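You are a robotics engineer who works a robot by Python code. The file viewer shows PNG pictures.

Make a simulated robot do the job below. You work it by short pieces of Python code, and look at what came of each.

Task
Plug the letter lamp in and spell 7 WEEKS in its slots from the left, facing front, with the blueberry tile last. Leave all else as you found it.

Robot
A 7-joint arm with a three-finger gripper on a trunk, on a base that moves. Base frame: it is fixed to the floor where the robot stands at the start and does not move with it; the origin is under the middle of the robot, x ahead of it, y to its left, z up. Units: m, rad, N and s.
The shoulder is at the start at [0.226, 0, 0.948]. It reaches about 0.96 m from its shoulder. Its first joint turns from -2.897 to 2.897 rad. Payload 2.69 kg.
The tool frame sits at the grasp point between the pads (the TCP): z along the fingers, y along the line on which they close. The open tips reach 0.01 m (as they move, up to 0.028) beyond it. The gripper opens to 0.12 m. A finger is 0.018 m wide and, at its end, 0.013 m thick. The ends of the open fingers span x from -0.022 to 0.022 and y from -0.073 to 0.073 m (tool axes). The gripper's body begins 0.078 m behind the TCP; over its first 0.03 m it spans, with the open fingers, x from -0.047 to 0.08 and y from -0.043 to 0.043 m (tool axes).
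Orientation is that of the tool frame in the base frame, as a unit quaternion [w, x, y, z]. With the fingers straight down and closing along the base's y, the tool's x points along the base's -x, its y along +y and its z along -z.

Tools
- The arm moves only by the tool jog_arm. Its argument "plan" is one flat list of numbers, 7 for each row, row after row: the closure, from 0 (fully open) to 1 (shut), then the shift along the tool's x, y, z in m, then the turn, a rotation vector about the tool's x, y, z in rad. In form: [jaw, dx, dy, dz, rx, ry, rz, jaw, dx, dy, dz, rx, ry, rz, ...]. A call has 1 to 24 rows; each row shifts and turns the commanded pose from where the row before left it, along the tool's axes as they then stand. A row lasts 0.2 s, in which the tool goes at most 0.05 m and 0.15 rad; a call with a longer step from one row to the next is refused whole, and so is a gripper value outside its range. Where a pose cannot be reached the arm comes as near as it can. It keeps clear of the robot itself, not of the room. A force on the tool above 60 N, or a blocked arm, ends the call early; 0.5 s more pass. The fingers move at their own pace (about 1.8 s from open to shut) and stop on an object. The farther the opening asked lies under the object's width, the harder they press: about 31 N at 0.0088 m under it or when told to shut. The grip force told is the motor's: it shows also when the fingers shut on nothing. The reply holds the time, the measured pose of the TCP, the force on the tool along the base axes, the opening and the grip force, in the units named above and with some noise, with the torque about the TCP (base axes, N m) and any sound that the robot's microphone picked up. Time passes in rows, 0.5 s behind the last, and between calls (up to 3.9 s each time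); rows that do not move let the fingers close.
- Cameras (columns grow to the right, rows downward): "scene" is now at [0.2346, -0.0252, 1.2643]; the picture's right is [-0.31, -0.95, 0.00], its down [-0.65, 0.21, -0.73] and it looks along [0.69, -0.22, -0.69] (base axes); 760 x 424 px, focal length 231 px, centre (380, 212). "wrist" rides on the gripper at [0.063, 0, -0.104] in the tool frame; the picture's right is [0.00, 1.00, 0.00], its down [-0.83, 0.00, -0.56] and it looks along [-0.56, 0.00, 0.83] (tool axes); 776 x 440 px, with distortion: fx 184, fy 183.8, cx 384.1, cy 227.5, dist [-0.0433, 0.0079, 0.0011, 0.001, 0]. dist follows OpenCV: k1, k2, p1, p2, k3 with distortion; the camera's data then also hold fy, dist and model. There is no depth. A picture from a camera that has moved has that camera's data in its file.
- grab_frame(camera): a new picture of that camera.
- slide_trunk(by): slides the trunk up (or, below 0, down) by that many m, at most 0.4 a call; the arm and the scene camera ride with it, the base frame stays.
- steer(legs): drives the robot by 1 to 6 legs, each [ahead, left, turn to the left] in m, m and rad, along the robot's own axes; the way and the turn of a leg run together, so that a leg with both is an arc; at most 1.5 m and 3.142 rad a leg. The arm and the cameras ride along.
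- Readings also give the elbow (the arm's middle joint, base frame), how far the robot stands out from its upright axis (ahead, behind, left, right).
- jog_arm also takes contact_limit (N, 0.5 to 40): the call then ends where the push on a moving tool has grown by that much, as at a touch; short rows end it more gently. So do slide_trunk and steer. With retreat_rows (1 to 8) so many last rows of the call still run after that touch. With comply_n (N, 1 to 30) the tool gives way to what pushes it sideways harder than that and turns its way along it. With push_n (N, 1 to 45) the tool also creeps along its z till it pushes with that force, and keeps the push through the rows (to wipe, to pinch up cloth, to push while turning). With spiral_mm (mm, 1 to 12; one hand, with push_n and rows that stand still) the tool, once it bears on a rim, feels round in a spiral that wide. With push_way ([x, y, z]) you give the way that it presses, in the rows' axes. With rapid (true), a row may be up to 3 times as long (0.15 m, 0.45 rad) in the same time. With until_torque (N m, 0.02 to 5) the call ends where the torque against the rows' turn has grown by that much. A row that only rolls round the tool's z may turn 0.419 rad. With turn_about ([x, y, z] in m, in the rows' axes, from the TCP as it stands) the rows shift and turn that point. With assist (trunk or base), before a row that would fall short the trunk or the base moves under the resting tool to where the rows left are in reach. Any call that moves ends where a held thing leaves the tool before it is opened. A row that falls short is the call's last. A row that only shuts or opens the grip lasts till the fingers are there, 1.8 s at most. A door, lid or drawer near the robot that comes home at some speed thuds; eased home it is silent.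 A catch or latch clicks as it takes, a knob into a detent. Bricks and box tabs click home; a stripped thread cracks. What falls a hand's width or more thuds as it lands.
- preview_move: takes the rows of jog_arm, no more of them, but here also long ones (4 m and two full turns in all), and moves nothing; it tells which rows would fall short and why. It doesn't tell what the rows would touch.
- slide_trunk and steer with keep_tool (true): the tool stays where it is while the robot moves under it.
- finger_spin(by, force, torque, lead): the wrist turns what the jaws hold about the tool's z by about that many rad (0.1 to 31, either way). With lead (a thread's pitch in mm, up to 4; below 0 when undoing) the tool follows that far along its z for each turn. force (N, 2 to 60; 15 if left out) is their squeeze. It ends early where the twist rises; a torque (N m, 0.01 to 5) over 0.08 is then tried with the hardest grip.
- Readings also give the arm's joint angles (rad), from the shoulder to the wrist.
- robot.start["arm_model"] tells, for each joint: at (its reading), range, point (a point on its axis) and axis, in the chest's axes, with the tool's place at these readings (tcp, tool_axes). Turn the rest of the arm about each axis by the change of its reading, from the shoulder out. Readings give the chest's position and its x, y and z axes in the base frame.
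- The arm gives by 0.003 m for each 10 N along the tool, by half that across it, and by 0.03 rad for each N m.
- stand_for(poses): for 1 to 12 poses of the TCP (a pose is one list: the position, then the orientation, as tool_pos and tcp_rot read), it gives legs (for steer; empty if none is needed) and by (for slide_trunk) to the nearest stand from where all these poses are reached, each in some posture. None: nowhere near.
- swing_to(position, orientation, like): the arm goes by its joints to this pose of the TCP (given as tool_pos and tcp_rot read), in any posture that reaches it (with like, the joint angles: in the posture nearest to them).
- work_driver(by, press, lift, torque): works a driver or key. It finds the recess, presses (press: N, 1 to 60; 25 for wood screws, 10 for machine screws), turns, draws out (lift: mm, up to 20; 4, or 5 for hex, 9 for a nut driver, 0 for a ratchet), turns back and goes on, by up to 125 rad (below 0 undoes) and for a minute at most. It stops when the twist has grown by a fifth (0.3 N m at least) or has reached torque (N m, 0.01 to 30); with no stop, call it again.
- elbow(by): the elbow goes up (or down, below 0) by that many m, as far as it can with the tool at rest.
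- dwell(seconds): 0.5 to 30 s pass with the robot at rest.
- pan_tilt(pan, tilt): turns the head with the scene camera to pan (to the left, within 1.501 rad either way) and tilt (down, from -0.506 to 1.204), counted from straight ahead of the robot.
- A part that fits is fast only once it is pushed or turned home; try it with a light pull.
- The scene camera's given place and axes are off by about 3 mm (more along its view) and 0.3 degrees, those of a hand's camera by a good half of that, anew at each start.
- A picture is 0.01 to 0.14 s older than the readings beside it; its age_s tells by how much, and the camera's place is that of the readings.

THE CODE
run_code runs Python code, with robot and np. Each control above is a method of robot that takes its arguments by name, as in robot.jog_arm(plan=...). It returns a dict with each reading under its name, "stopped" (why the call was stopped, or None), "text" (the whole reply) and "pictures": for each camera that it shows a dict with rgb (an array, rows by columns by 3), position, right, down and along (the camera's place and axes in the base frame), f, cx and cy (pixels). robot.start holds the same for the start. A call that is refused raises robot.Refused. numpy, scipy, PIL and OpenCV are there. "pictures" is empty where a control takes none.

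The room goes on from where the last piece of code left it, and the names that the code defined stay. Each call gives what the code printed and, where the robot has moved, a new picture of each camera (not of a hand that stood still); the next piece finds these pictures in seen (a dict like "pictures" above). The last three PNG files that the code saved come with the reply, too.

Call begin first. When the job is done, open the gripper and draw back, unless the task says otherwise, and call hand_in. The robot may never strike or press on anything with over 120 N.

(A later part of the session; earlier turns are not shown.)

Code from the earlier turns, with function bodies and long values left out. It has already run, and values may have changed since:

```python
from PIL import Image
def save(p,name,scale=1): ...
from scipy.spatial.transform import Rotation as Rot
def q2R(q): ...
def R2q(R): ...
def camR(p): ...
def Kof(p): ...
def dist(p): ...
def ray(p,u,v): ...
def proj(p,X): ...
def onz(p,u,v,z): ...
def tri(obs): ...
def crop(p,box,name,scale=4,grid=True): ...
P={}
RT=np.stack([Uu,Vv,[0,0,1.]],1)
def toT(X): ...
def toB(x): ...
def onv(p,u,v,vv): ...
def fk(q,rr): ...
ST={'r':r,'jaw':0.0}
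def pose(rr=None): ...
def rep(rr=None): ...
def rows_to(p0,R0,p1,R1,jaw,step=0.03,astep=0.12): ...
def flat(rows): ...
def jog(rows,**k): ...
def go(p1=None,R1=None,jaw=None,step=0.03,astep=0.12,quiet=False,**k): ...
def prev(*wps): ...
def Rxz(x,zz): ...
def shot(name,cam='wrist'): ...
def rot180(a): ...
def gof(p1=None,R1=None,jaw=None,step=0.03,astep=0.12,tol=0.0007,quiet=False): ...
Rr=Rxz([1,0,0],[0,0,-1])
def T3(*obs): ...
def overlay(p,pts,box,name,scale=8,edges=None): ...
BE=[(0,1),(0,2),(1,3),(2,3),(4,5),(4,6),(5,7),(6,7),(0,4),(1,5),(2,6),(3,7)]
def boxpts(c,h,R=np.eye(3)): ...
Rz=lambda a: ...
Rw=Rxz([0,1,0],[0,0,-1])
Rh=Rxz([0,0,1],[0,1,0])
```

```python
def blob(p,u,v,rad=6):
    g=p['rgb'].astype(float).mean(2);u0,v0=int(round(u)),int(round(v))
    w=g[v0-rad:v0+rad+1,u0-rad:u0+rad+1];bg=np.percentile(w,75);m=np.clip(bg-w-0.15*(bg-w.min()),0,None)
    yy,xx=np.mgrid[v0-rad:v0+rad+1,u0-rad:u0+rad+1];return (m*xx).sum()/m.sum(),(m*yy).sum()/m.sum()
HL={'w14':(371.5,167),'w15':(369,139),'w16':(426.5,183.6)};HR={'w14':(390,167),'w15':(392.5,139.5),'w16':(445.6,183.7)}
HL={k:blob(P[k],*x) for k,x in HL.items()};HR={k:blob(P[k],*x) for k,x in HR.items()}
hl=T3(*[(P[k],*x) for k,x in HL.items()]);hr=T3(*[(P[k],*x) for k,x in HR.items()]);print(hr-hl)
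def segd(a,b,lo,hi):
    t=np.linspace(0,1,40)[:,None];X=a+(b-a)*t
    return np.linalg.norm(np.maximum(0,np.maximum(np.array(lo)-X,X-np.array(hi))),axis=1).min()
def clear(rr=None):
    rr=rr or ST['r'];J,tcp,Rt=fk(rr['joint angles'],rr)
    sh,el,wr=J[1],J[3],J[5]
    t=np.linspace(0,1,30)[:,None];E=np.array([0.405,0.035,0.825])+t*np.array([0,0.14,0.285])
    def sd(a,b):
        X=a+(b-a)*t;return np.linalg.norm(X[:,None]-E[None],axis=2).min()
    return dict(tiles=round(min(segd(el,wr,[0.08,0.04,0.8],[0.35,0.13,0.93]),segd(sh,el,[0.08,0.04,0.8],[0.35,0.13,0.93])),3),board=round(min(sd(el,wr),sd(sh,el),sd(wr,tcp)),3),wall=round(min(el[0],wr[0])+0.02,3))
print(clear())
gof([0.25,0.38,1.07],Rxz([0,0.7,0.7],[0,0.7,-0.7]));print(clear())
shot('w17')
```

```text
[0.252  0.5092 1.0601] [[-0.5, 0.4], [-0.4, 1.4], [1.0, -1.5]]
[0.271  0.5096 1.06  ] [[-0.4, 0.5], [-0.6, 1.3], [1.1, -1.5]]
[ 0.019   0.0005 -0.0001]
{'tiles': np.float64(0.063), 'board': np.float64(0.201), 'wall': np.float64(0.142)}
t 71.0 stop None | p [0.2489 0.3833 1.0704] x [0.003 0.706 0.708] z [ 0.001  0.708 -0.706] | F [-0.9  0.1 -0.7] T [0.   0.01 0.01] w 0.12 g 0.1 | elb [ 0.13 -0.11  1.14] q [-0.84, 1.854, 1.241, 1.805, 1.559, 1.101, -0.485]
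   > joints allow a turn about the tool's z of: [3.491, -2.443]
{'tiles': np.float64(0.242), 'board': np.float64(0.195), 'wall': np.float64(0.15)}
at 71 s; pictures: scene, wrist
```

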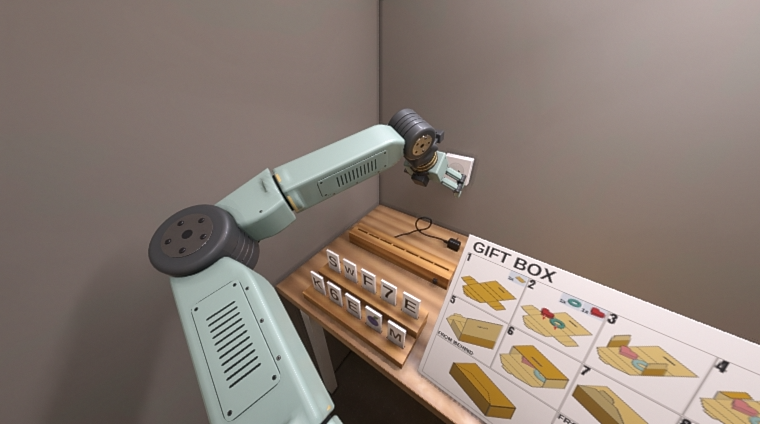

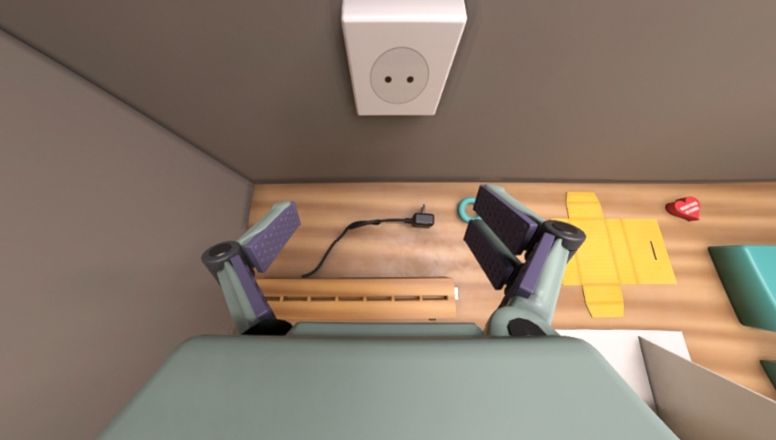

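```python
A=crop(P['s6'],(295,235,440,375),None,5);B=crop(seen['scene'],(295,235,440,375),None,5)
Image.fromarray(np.hstack([A,B])).save('a.png')
for i in range(5):
    rr=robot.grab_frame(camera='wrist');p=rr['pictures']['wrist']
    print(toT(p['position']),p['along']@RT,p['right']@RT,np.round(blob(p,388,79.5),2),np.round(blob(p,410,79.5),2),rr.get('tool_pos'),rr.get('tcp_rot'))
HL['w17']=blob(P['w17'],388,79.5);HR['w17']=blob(P['w17'],410,79.5)
hl=T3(*[(P[k],*x) for k,x in HL.items()]);hr=T3(*[(P[k],*x) for k,x in HR.items()]);print(hr-hl)
for k in ['w13','w14','w15','w16','w17']: print(k,toT(P[k]['position']),P[k]['along']@RT,P[k]['age_s'])
crop(P['w13'],(330,20,460,140),'b.png',6);
```

```text
[0.2494 0.3528 1.1868] [ 0.0019  0.1965 -0.9805] [0.9999 0.0007 0.002 ] [387.72  79.06] [409.74  79.03] None None
[0.2494 0.3528 1.1868] [ 0.0019  0.1965 -0.9805] [0.9999 0.0007 0.002 ] [387.72  79.06] [409.73  79.03] None None
[0.2494 0.3528 1.1868] [ 0.0019  0.1965 -0.9805] [0.9999 0.0007 0.002 ] [387.72  79.05] [409.74  79.02] None None
[0.2494 0.3528 1.1868] [ 0.0019  0.1965 -0.9805] [0.9999 0.0007 0.002 ] [387.73  79.06] [409.74  79.03] None None
[0.2494 0.3528 1.1868] [ 0.0019  0.1965 -0.9805] [0.9999 0.0007 0.002 ] [387.73  79.05] [409.74  79.02] None None
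[0.2521 0.5097 1.06  ] [[-0.3, 0.4], [-0.2, 1.4], [1.0, -1.6], [-0.5, 0.1]]
[0.2712 0.51   1.0599] [[-0.2, 0.5], [-0.3, 1.4], [1.2, -1.6], [-0.6, 0.0]]
[ 0.0191  0.0003 -0.0001]
w13 [0.2639 0.3299 1.1678] [ 0.0018  0.1966 -0.9805] 0.04
w14 [0.2652 0.3171 1.1141] [ 0.0034  0.8307 -0.5567] 0.034
w15 [0.2646 0.3469 1.0842] [ 0.0047  0.8295 -0.5584] 0.028
w16 [0.2087 0.3366 1.1222] [ 0.0053  0.8316 -0.5554] 0.052
w17 [0.2494 0.3528 1.1868] [ 0.0019  0.1965 -0.9805] 0.029
at 71 s; pictures: a.png, b.png
```

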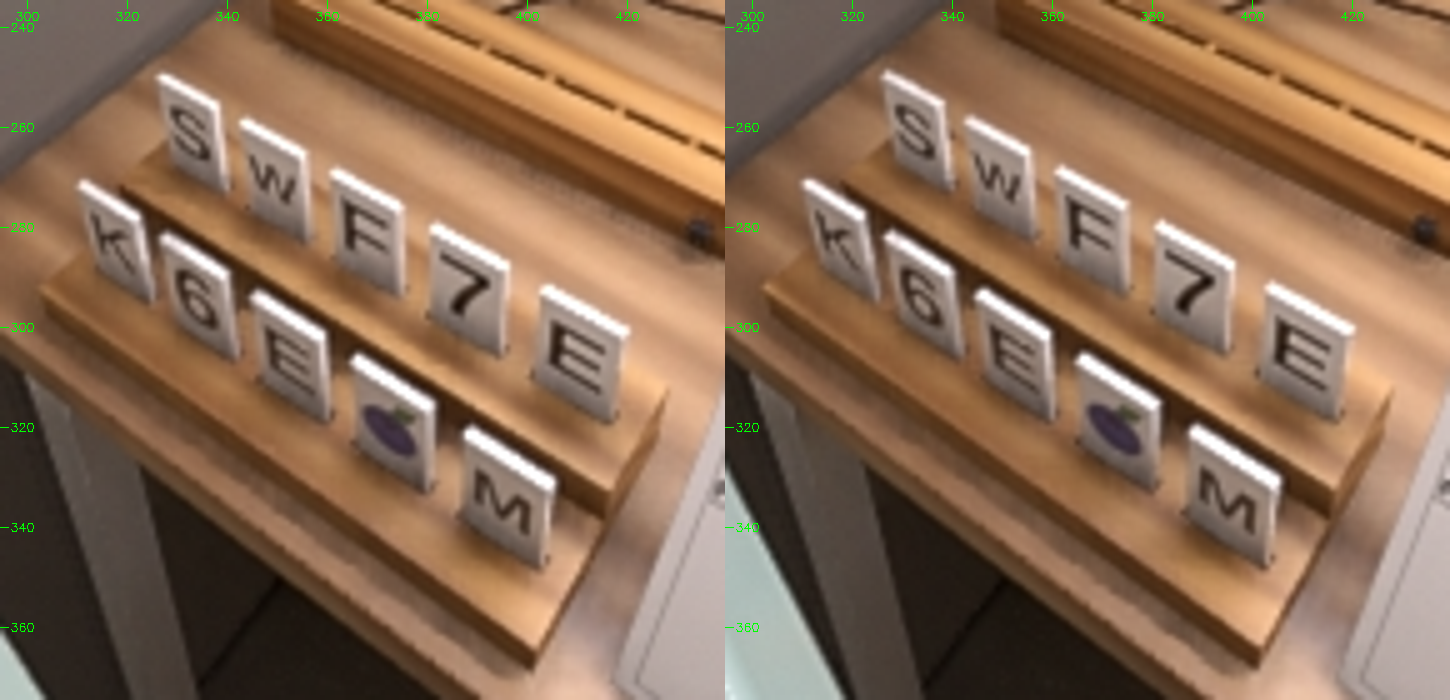

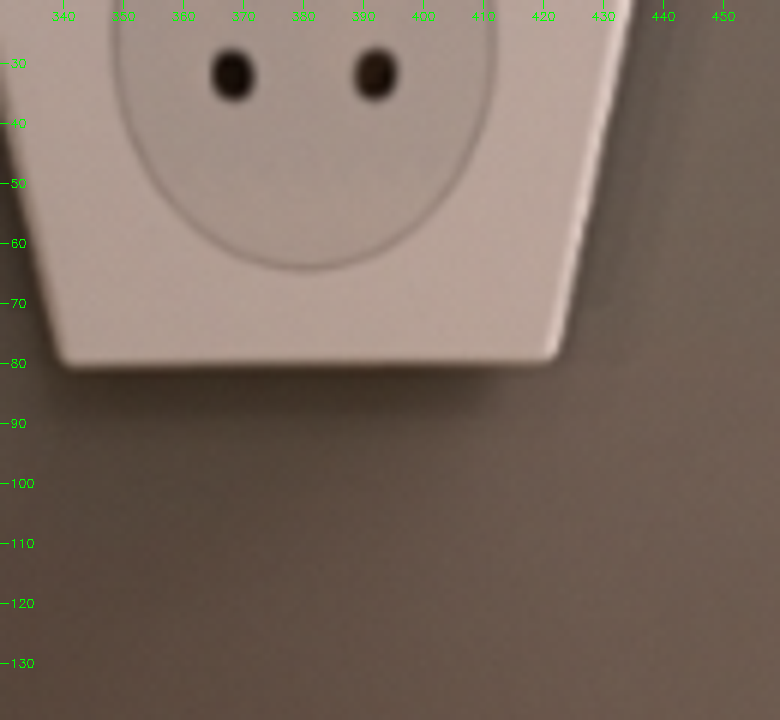

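```python
def grip(j,n=1):
    rr=jog([[j,0,0,0,0,0,0]]*n);return rr
def toolcam(p,rr):
    R=q2R(rr['tcp_rot']);q=dict(p);q['position']=R.T@(p['position']-np.array(rr['tool_pos']))
    for k in('right','down','along'): q[k]=R.T@p[k]
    return q
ims=[];G={}
for j in (0.5,0.68,0.85,0.95):
    rr=grip(j);rr=robot.dwell(seconds=0.5);ST['r']=rr;p=shot('g%.2f'%j);G[j]=(toolcam(p,rr),rr['grip_width']);print(j,rr['grip_width'],G[j][0]['position'],G[j][0]['along'],G[j][0]['right'])
    ims.append(crop(p,(280,140,490,330),None,4))
Image.fromarray(np.hstack(ims[:2])).save('a.png');Image.fromarray(np.hstack(ims[2:])).save('b.png')
```

```text
0.5 0.0595 [ 0.0616  0.0012 -0.1049] [-0.5564 -0.0003  0.831 ] [0.0023 1.     0.0019]
0.68 0.0387 [ 0.0615  0.0013 -0.1049] [-0.5563 -0.0003  0.831 ] [0.0023 1.     0.0019]
0.85 0.0175 [ 0.0615  0.0013 -0.1049] [-0.5563 -0.0003  0.831 ] [0.0023 1.0001 0.0019]
0.95 0.0055 [ 0.0615  0.0013 -0.1049] [-0.5563 -0.0003  0.831 ] [0.0023 1.0001 0.0019]
at 76 s; pictures: scene, wrist, a.png, b.png
```

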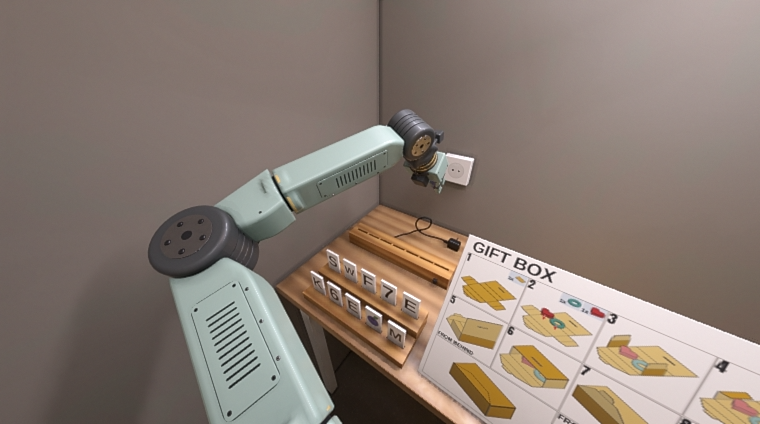

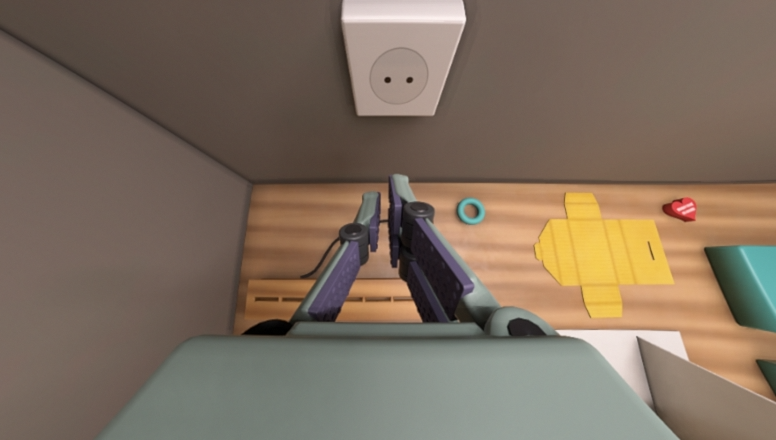

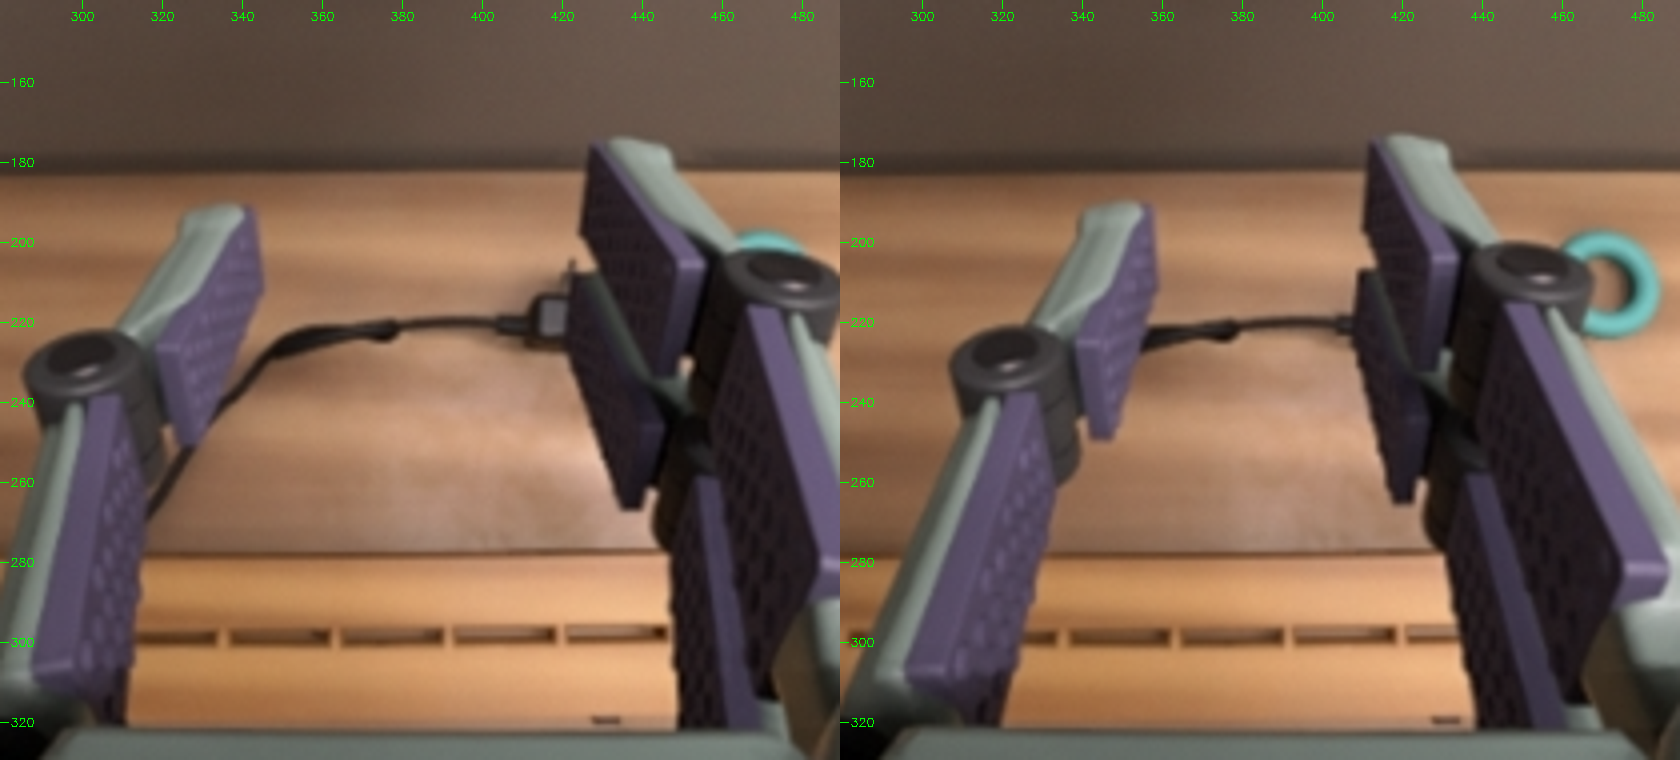

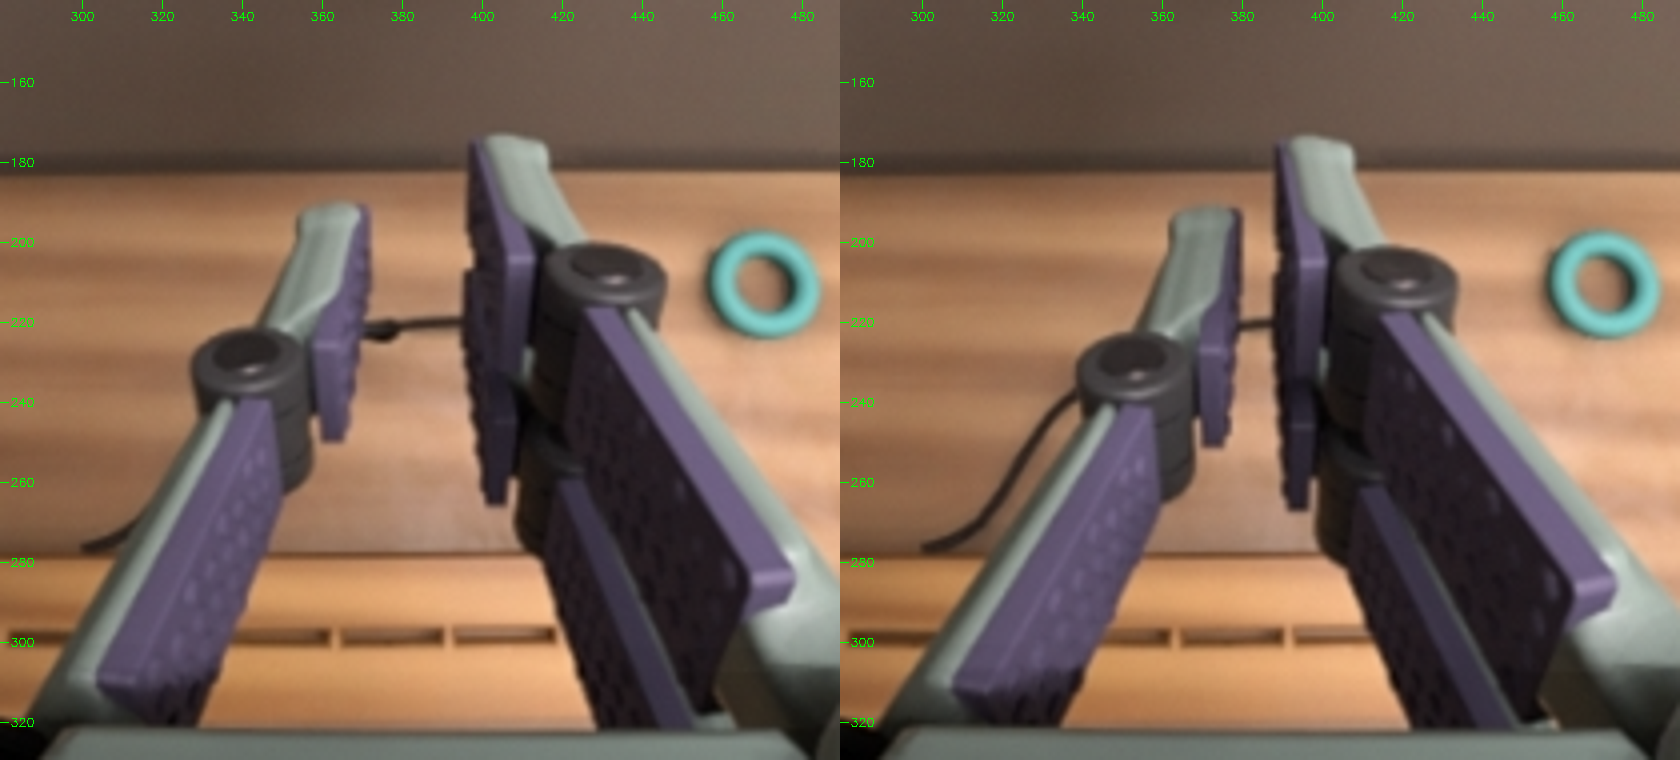

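```python
from scipy.optimize import least_squares
obs=[(0,0.12,[(0.009,-1,294,201.3),(-0.009,-1,300.3,223.5),(0.022,1,479,184.5),(0.004,1,472.5,208.5),(-0.004,1,468.5,219),(-0.022,1,463,239)]),
(1,0.0595,[(0.009,-1,343.3,191),(-0.009,-1,345.5,211.5),(0.022,1,426.5,175.3),(0.004,1,424.3,198),(-0.004,1,422,207.5)]),
(2,0.0387,[(0.009,-1,358,190.3),(-0.009,-1,359.3,211),(0.022,1,411.7,174.3),(0.004,1,410.3,197),(-0.004,1,408.7,207)]),
(3,0.0175,[(0.009,-1,372,190.8),(0.022,1,397,174.5),(-0.004,1,395.5,207)]),
(4,0.0055,[(0.009,-1,380,191.5),(0.022,1,388,175.3)])]
c0=G[0.68][0]
def mk(x):
    c=dict(c0);c['position']=c0['position']+x[:3];R=Rot.from_rotvec(x[3:6]).as_matrix()
    for k in('right','down','along'): c[k]=R@c0[k]
    return c
def res(x):
    c=mk(x);o=[]
    for i,w,L in obs:
        for X,s,u,v in L: o+=list(proj(c,[X,s*w/2,x[6+i]])[0]-[u,v])
    return np.r_[o,x[:3]/0.002*0.5,x[3:6]/0.003*0.5,(x[6]-0.01)/0.001*0.5]
s=least_squares(res,np.r_[np.zeros(6),0.01,0.027,0.028,0.028,0.027],x_scale=0.001);print(s.x,np.round(s.fun,1))
print(mk(s.x)['position'])
for k in ['w7','w8','w10','w14']: pass
```

```text
[ 0.0008 -0.0011  0.0035  0.0017 -0.0009 -0.005   0.0091  0.0258  0.0271
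  0.0261  0.0246] [ 0.1 -0.3  0.2  0.1  0.5 -0.8 -0.6  0.5  0.4 -0.  -0.3  0.3  0.4  0.2
  0.8  1.   0.1 -0.8 -0.8  0.   0.2 -0.  -0.   0.3  0.3  0.8 -0.1 -0.6
 -0.8  0.1 -0.1 -0.4  0.1  0.4 -0.4 -0.5 -0.4  0.1  0.2  0.6  0.1 -0.7
  0.2 -0.3  0.9  0.3 -0.1 -0.8 -0.4]
[ 0.0623  0.0002 -0.1013]
at 76 s; pictures: none, as the robot has not moved
```

```python
yaw=-0.06;Rp=Rz(yaw);pb,pa,pc=Rp[:,0],Rp[:,1],Rp[:,2]
C=np.array([0.3255,0.437,0.8385]);tt=np.radians(47)
Rg=Rxz(pa*np.cos(tt)+pc*np.sin(tt),pa*np.sin(tt)-pc*np.cos(tt))
pg=C+0.002*Rg[:,0]-0.033*Rg[:,2];print(pg)
grip(0.5)
gof([0.31,0.41,1.0],Rg);print(clear())
gof(pg+[0,0,0.05],Rg);print(clear())
shot('w18')
overlay(P['w18'],boxpts(C,[0.019,0.011,0.018],Rp),(310,140,460,280),'a.png',7,BE);
```

```text
[0.3241 0.4143 0.8625]
t 79.8 stop None | p [0.31   0.4092 1.0006] x [0.039 0.685 0.727] z [ 0.04   0.726 -0.686] | F [-0.8 -0.6 -0.3] T [ 0.01 -0.    0.  ] w 0.06 g 0.1 | elb [ 0.13 -0.08  1.11] q [-0.749, 1.792, 1.375, 1.906, 1.751, 0.986, -0.646]
   > joints allow a turn about the tool's z of: [3.665, -3.142]
{'tiles': np.float64(0.199), 'board': np.float64(0.132), 'wall': np.float64(0.151)}
t 81.9 stop None | p [0.3237 0.4143 0.912 ] x [0.042 0.679 0.732] z [ 0.037  0.732 -0.681] | F [ 0.7 -0.6 -0.8] T [-0.01 -0.02  0.04] w 0.06 g 0.0 | elb [ 0.13 -0.07  1.07] q [-0.721, 1.684, 1.527, 1.974, 1.995, 0.913, -0.777]
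   > joints allow a turn about the tool's z of: [4.014, -3.142]
{'tiles': np.float64(0.14), 'board': np.float64(0.117), 'wall': np.float64(0.147)}
at 82 s; pictures: scene, wrist, a.png
```

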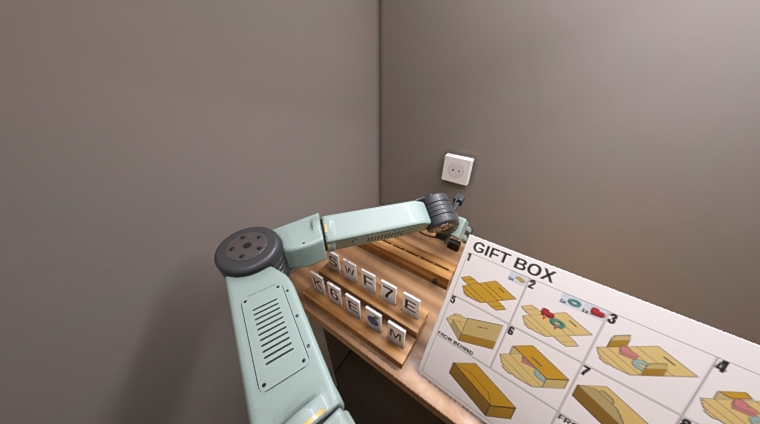

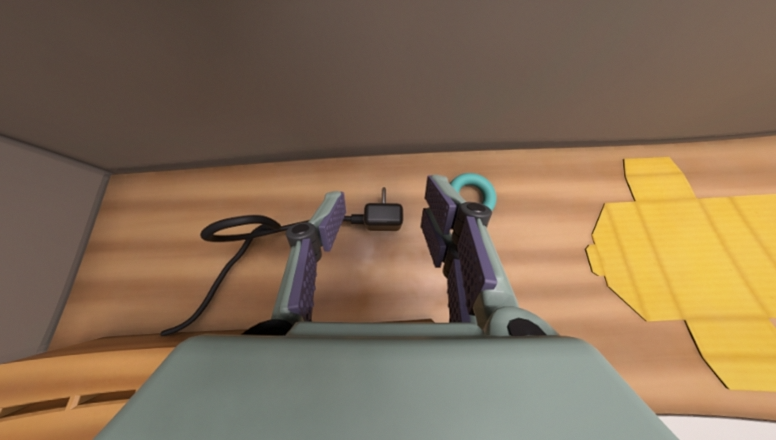

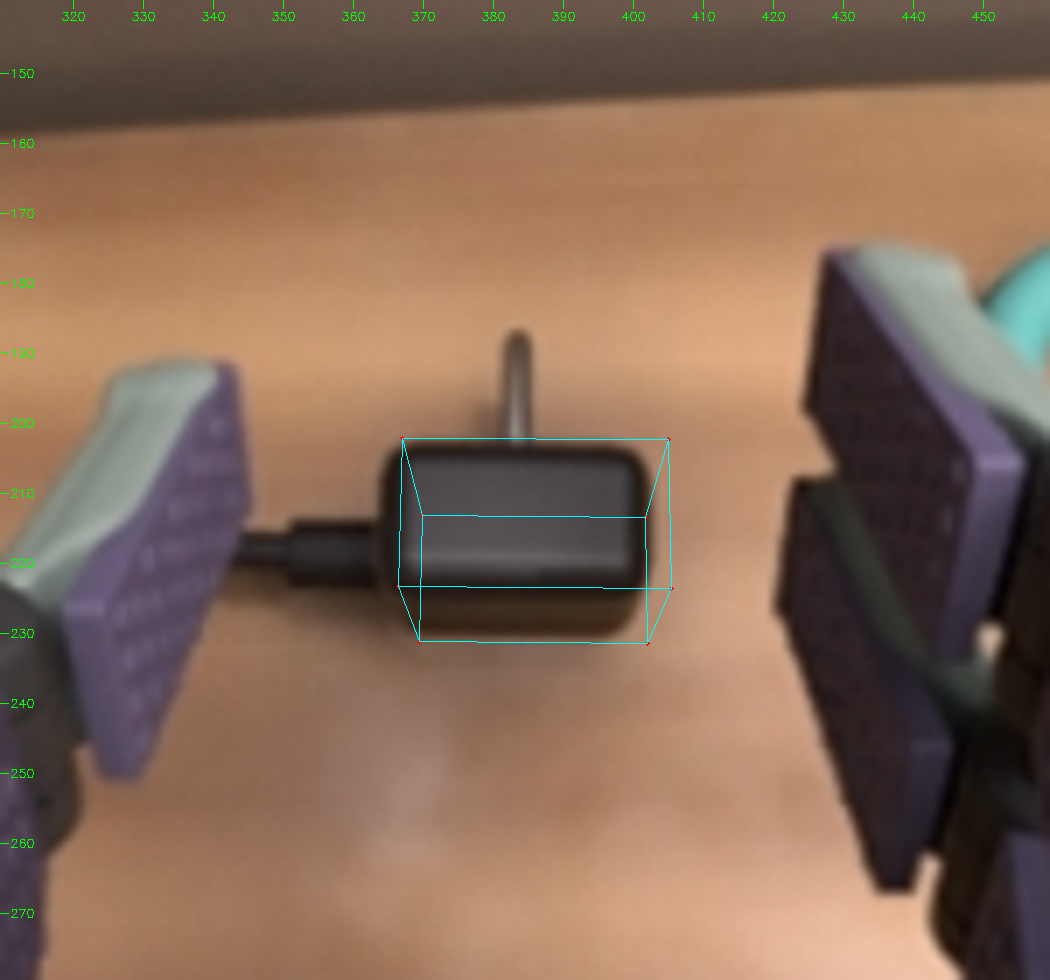

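```python
pg=pg-0.0015*Rg[:,1]
gof(pg+[0,0,0.02],Rg,step=0.015)
shot('w19')
go(pg,Rg,step=0.01,contact_limit=4);print(clear())
shot('w20')
C2=C-0.003*pb
A=overlay(P['w19'],boxpts(C2,[0.019,0.011,0.018],Rp),(320,135,450,255),None,6,BE);B=overlay(P['w20'],boxpts(C2,[0.019,0.011,0.018],Rp),(320,135,450,255),None,6,BE)
Image.fromarray(np.hstack([A,B])).save('a.png')
```

```text
t 83.7 stop None | p [0.3209 0.4138 0.8835] x [0.043 0.68  0.732] z [ 0.041  0.731 -0.681] | F [-1.3  0.8  0.7] T [-0.   -0.01  0.03] w 0.06 g 0.0 | elb [ 0.13 -0.06  1.05] q [-0.721, 1.639, 1.573, 1.977, 2.063, 0.894, -0.792]
   > joints allow a turn about the tool's z of: [4.189, -3.142]
t 85.0 stop None | p [0.3239 0.4144 0.8625] x [0.039 0.679 0.733] z [ 0.046  0.732 -0.68 ] | F [-0.   0.7  0. ] T [ 0.04 -0.02 -0.03] w 0.06 g 0.0 | elb [ 0.12 -0.06  1.04] q [-0.721, 1.602, 1.604, 1.979, 2.114, 0.88, -0.808]
   > joints allow a turn about the tool's z of: [4.363, -3.142]
{'tiles': np.float64(0.098), 'board': np.float64(0.131), 'wall': np.float64(0.144)}
at 85 s; pictures: scene, wrist, a.png
```

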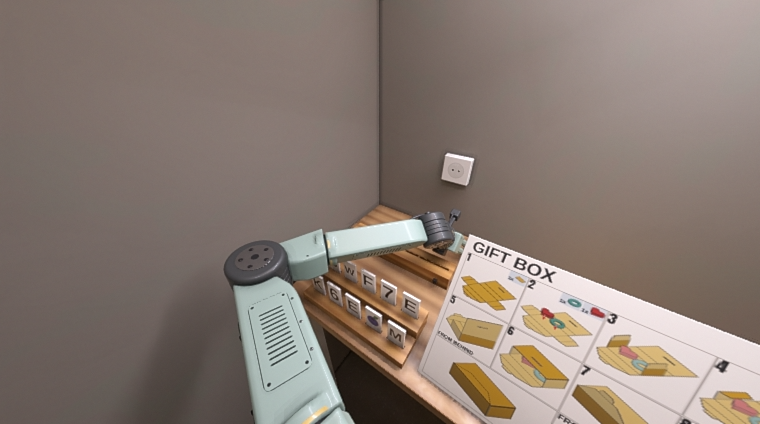

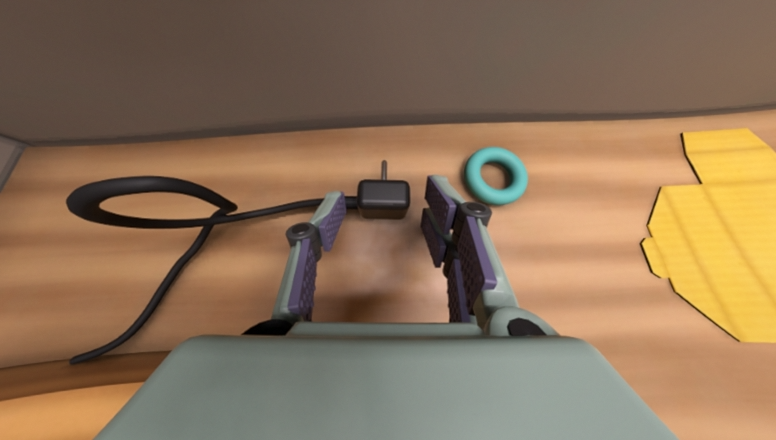

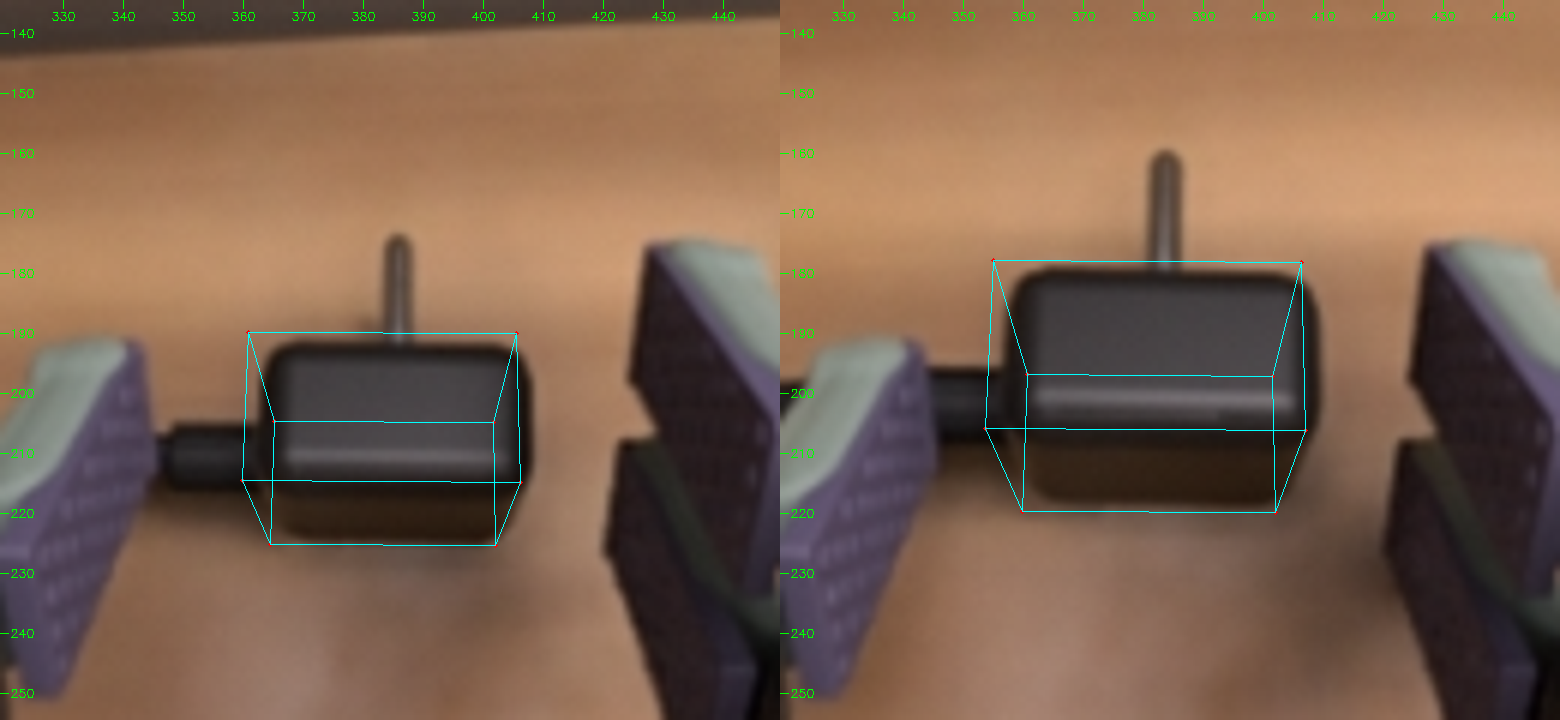

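```python
grip(0.62);grip(0.85);ST['r']=robot.dwell(seconds=0.5);rep()
shot('w21')
crop(P['w21'],(320,135,450,255),'a.png',8);
```

```text
t 86.9 stop None | p [0.324  0.4143 0.8629] x [0.038 0.678 0.734] z [ 0.039  0.733 -0.679] | F [ 0.7 -0.4  0.7] T [-0.01 -0.02 -0.03] w 0.0399 g 31.0 | elb [ 0.12 -0.06  1.04] q [-0.721, 1.602, 1.604, 1.981, 2.114, 0.88, -0.81]
   > mean force: [0.04, 0.3, 0.72]
at 87 s; pictures: scene, wrist, a.png
```

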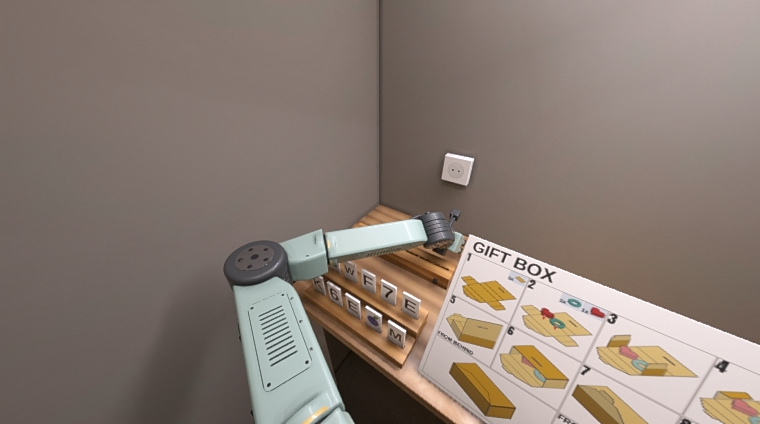

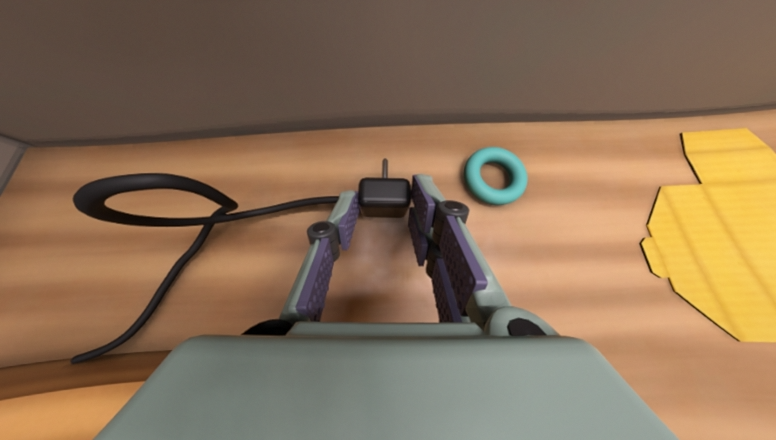

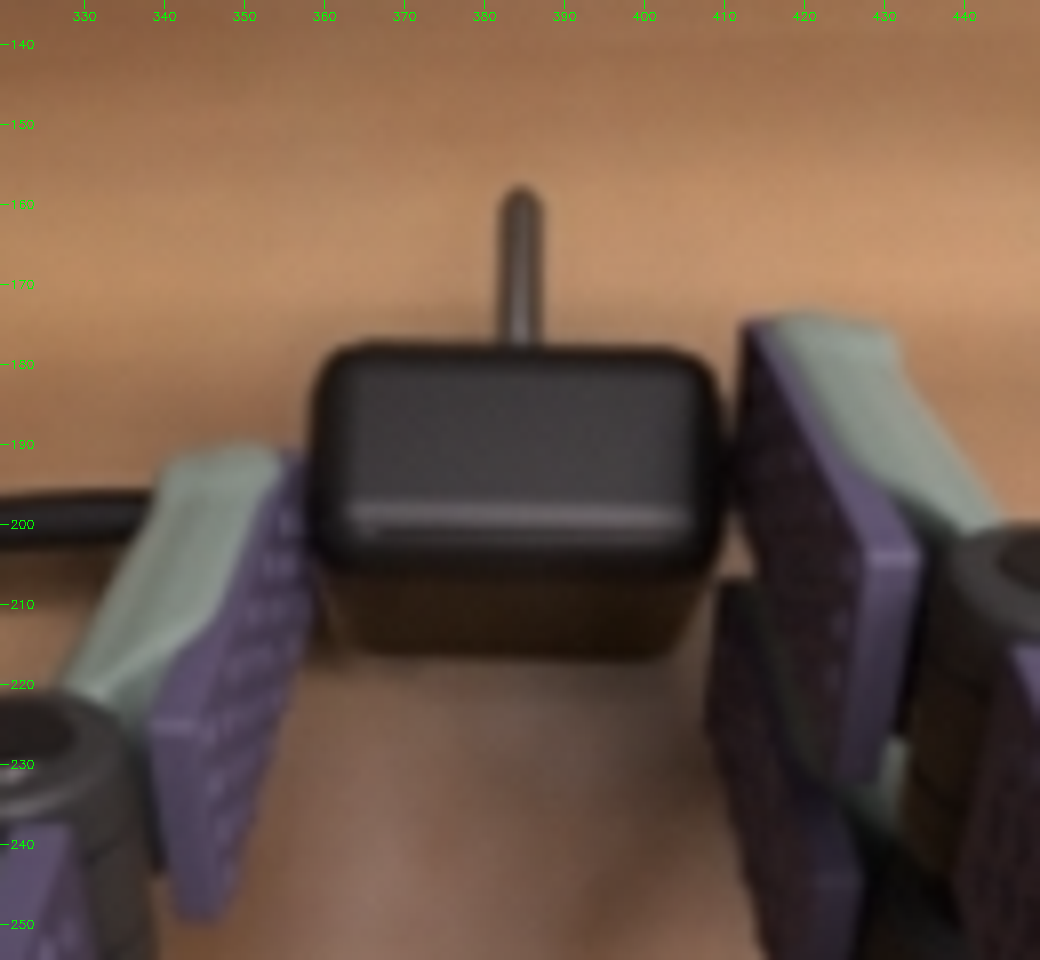

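```python
grip(0.6)
ims=[crop(shot('tmp'),(330,135,440,235),None,4)]
def rel(dT,jaw=None,**k):
    p,R=pose();return jog([[ST['jaw'] if jaw is None else jaw,*(R.T@np.array(dT,float)),0,0,0]],**k)
for i in range(3):
    rel([0,0,-0.002],contact_limit=3);ST['r']=rr=robot.dwell(seconds=0.5);print(pose()[0],rr['text'].split('\n')[-1])
    ims.append(crop(shot('tmp'),(330,135,440,235),None,4))
    if rr['wrist_force'][2]>2.5: break
Image.fromarray(np.hstack(ims)).save('a.png')
```

```text
[0.3248 0.4137 0.8598] head pan, tilt: [-0.002, 0.6]
[0.3245 0.4139 0.8609] head pan, tilt: [-0.002, 0.6]
[0.3244 0.4136 0.8604] head pan, tilt: [-0.002, 0.6]
at 92 s; pictures: scene, wrist, a.png
```

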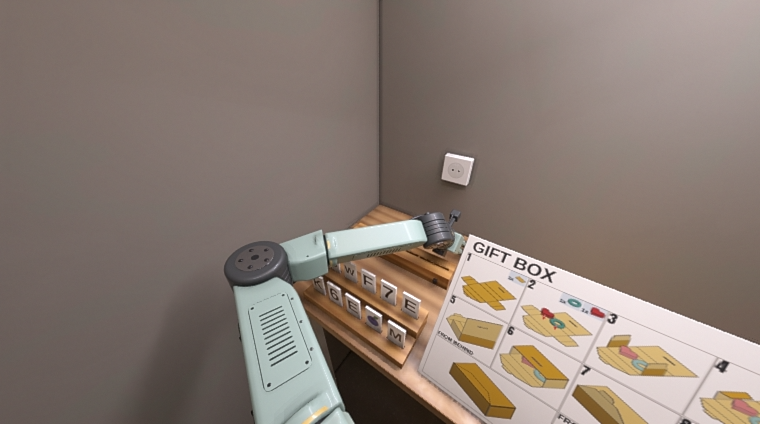

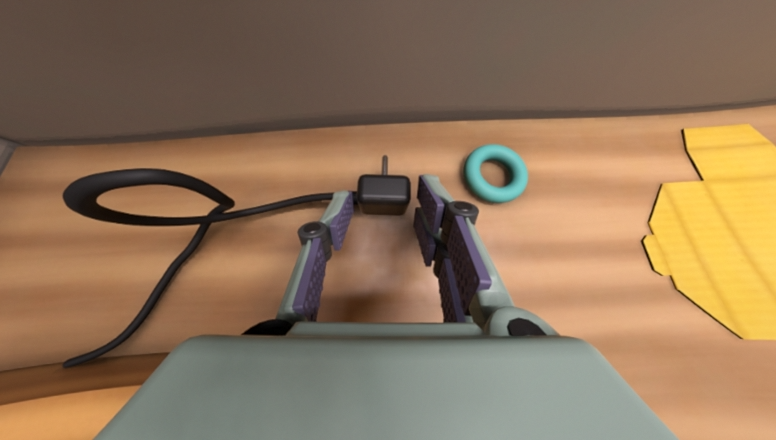

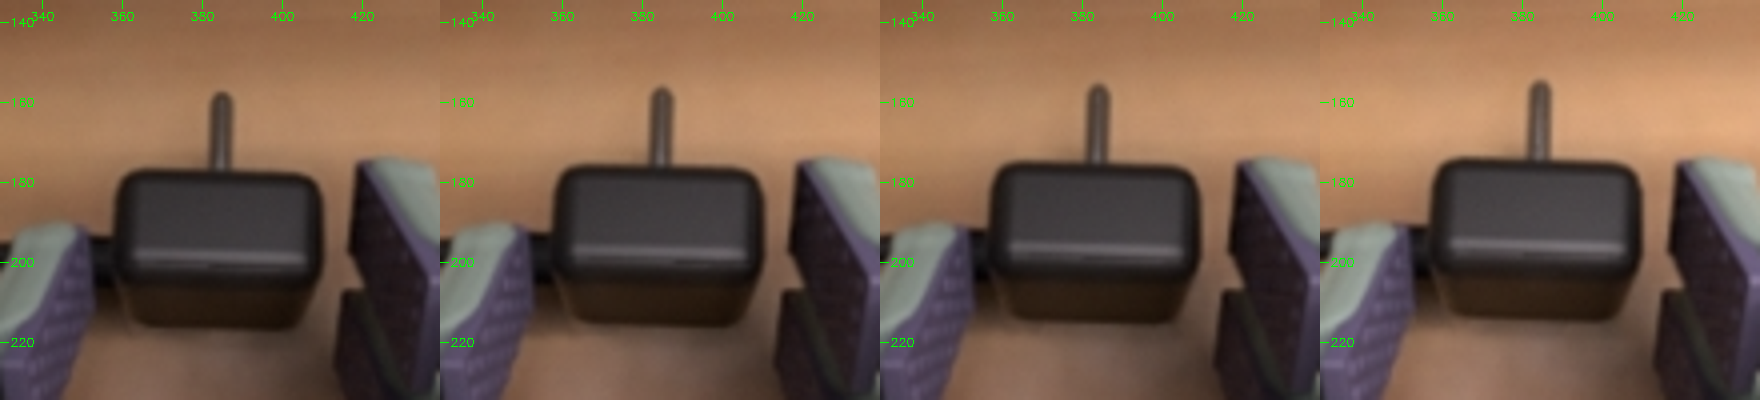

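```python
rep();print(ST['r']['text'])
rr=rel([0,0,-0.002],contact_limit=4);print(rr['text']);rep()
ST['r']=robot.dwell(seconds=1.0);rep()
```

```text
t 91.6 stop None | p [0.3244 0.4136 0.8604] x [0.041 0.68  0.732] z [ 0.048  0.73  -0.682] | F [0.3 0.3 0.1] T [0.01 0.03 0.02] w 0.0487 g 0.1 | elb [ 0.12 -0.06  1.04] q [-0.721, 1.599, 1.606, 1.979, 2.108, 0.876, -0.799]
   > mean force: [-0.13, 0.41, 0.29]
time: 91.6
tool_pos: [0.7435, -0.4909, 0.8604]
tcp_rot: [0.226, 0.758, -0.517, 0.329]
wrist_force: [-0.1, -0.4, 0.1]
mean force: [-0.13, 0.41, 0.29]
ft_torque: [0.0, -0.03, 0.02]
grip_width: 0.0487
grasp_force: 0.1
joint angles: [-0.721, 1.599, 1.606, 1.979, 2.108, 0.876, -0.799]
elbow: [0.7253, 0.0285, 1.0358]
trunk travel left (down, up): [-0.605, 0.009]
robot x, y, heading: [0.1651, 0.1089, -0.525]
stands out: [0.842, 0.306, 0.306, 0.306]
chest position: [0.2758, 0.0436, 1.0271]
chest axes: [[0.8649, -0.5019, 0.0], [0.5019, 0.8649, 0.0], [0.0, 0.0, 1.0]]
head pan, tilt: [-0.002, 0.6]
time: 92.0
tool_pos: [0.7434, -0.4915, 0.8601]
tcp_rot: [0.225, 0.757, -0.517, 0.331]
wrist_force: [0.8, 2.1, 2.2]
ft_torque: [0.01, -0.11, 0.03]
grip_width: 0.0487
grasp_force: 1.0
joint angles: [-0.719, 1.595, 1.607, 1.979, 2.117, 0.878, -0.803]
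elbow: [0.7194, 0.0287, 1.0335]
joints allow a turn about the tool's z of: [4.363, -3.142]
trunk travel left (down, up): [-0.605, 0.009]
robot x, y, heading: [0.1651, 0.1089, -0.525]
stands out: [0.842, 0.306, 0.306, 0.306]
chest position: [0.2757, 0.0438, 1.0272]
chest axes: [[0.865, -0.5018, 0.0003], [0.5018, 0.865, -0.0001], [-0.0002, 0.0003, 1.0]]
head pan, tilt: [-0.002, 0.6]
t 92.0 stop None | p [0.3248 0.4141 0.8601] x [0.044 0.678 0.733] z [ 0.045  0.732 -0.68 ] | F [-1.6 -1.6  2.2] T [0.04 0.1  0.03] w 0.0487 g 1.0 | elb [ 0.13 -0.07  1.03] q [-0.719, 1.595, 1.607, 1.979, 2.117, 0.878, -0.803]
   > joints allow a turn about the tool's z of: [4.363, -3.142]
t 93.0 stop None | p [0.3258 0.4143 0.86  ] x [0.043 0.677 0.735] z [ 0.043  0.733 -0.678] | F [-2.  -1.3  2.3] T [0.07 0.12 0.05] w 0.0487 g 0.6 | elb [ 0.13 -0.07  1.03] q [-0.719, 1.595, 1.609, 1.979, 2.122, 0.878, -0.805]
   > mean force: [0.4, 1.42, 3.22]
at 93 s; pictures: scene, wrist
```

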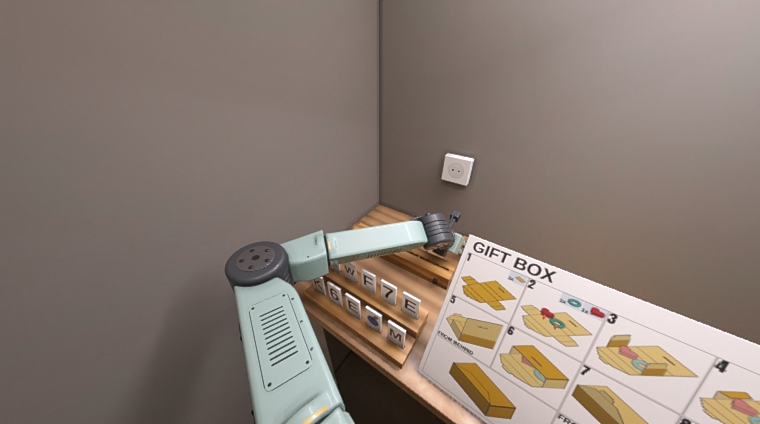

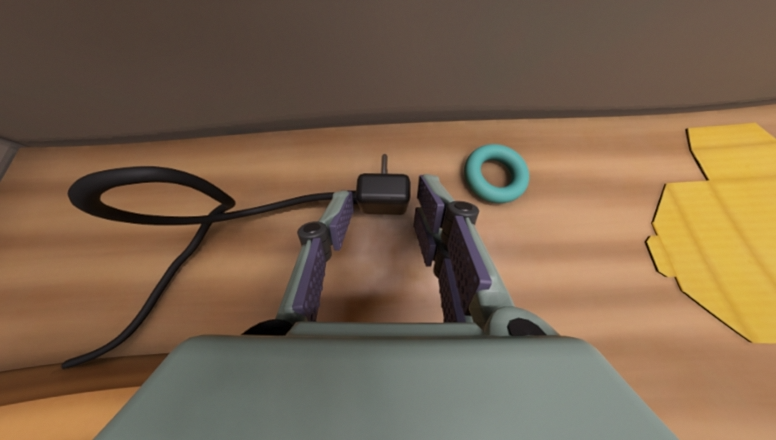

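```python
jog([[0.6,0.005,0,-0.0025,0,0,0]]);ST['r']=robot.dwell(seconds=0.6);rep()
A=crop(shot('tmp'),(330,135,440,235),None,6)
grip(0.9);ST['r']=robot.dwell(seconds=0.6);rep()
B=crop(shot('w22'),(330,135,440,235),None,6)
Image.fromarray(np.hstack([A,B])).save('a.png')
```

```text
t 94.7 stop None | p [0.3229 0.4159 0.8634] x [0.043 0.681 0.731] z [ 0.05   0.729 -0.683] | F [ 0.3 -0.3 -0.3] T [0.02 0.01 0.  ] w 0.0487 g 0.1 | elb [ 0.13 -0.07  1.04] q [-0.717, 1.6, 1.6, 1.97, 2.1, 0.878, -0.791]
   > mean force: [-0.14, 0.17, -0.03]
t 96.5 stop None | p [0.323  0.4158 0.8635] x [0.043 0.681 0.731] z [ 0.05   0.729 -0.683] | F [-0.4 -0.1  0.1] T [-0.01  0.04  0.03] w 0.04 g 30.6 | elb [ 0.13 -0.07  1.04] q [-0.717, 1.602, 1.6, 1.97, 2.1, 0.878, -0.792]
   > mean force: [-0.18, 0.04, 0.37]
at 97 s; pictures: scene, wrist, a.png
```

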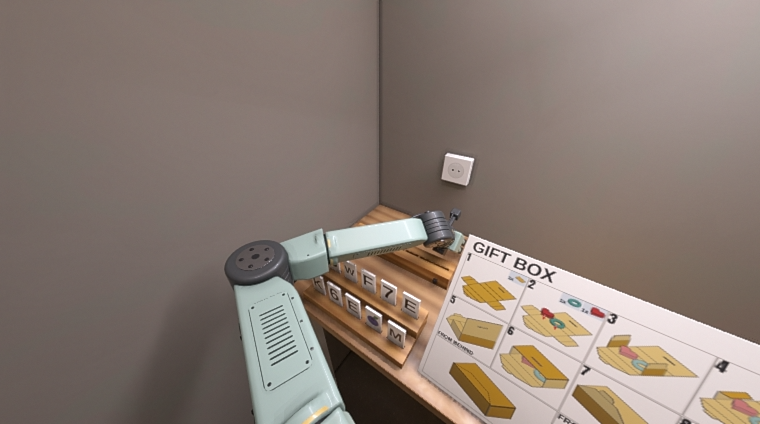

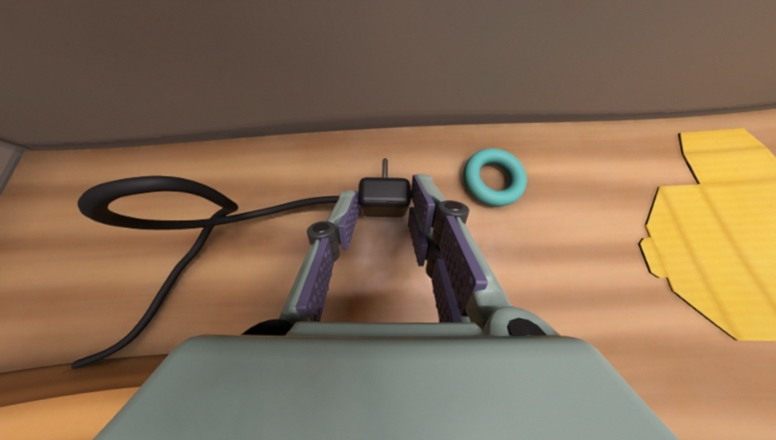

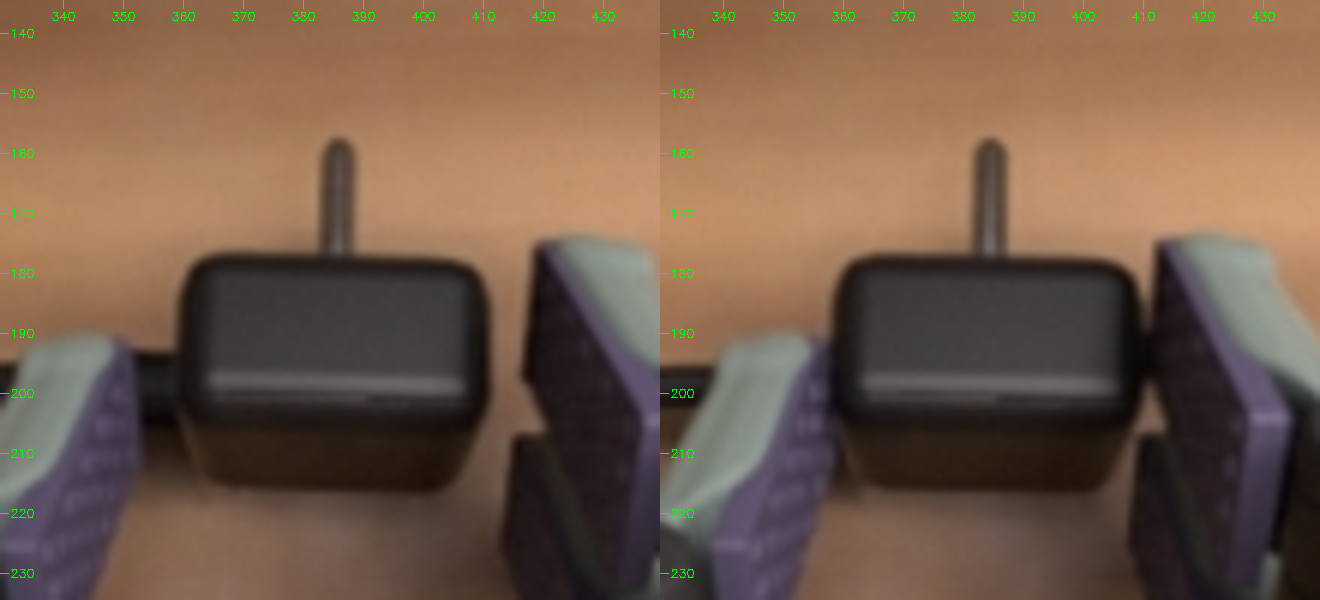

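```python
p,R=pose();w22=P['w22']
tipU=toT(onz(w22,384.5,157.5,0.848));print(tipU)
tipU_t=R.T@(tipU-p);a_t=np.array([np.cos(tt),0,np.sin(tt)]);c_t=np.array([np.sin(tt),0,-np.cos(tt)])
tipM_t=tipU_t-0.0095*c_t;print(tipU_t,tipM_t)
go(p+[-0.005,-0.005,0.04],step=0.01)
go(p+[-0.04,-0.02,0.13],step=0.02);print(clear())
shot('w23')
```

```text
[0.3269 0.4739 0.848 ]
[0.0285 0.     0.0532] [0.0215 0.     0.0596]
t 97.9 stop None | p [0.3192 0.4107 0.9026] x [0.041 0.683 0.73 ] z [ 0.05   0.728 -0.684] | F [-0.3 -0.2 -1. ] T [-0.04 -0.03  0.  ] w 0.04 g 30.1 | elb [ 0.12 -0.07  1.06] q [-0.738, 1.655, 1.532, 1.976, 1.997, 0.906, -0.749]
   > joints allow a turn about the tool's z of: [4.014, -3.142]
t 99.3 stop None | p [0.2855 0.3961 0.994 ] x [0.04  0.682 0.73 ] z [ 0.051  0.728 -0.683] | F [-0.1  0.2 -1.4] T [-0.03 -0.04 -0.01] w 0.04 g 31.3 | elb [ 0.12 -0.1   1.1 ] q [-0.815, 1.756, 1.363, 1.922, 1.73, 0.976, -0.574]
   > joints allow a turn about the tool's z of: [3.491, -3.142]
{'tiles': np.float64(0.191), 'board': np.float64(0.147), 'wall': np.float64(0.142)}
at 99 s; pictures: scene, wrist
```

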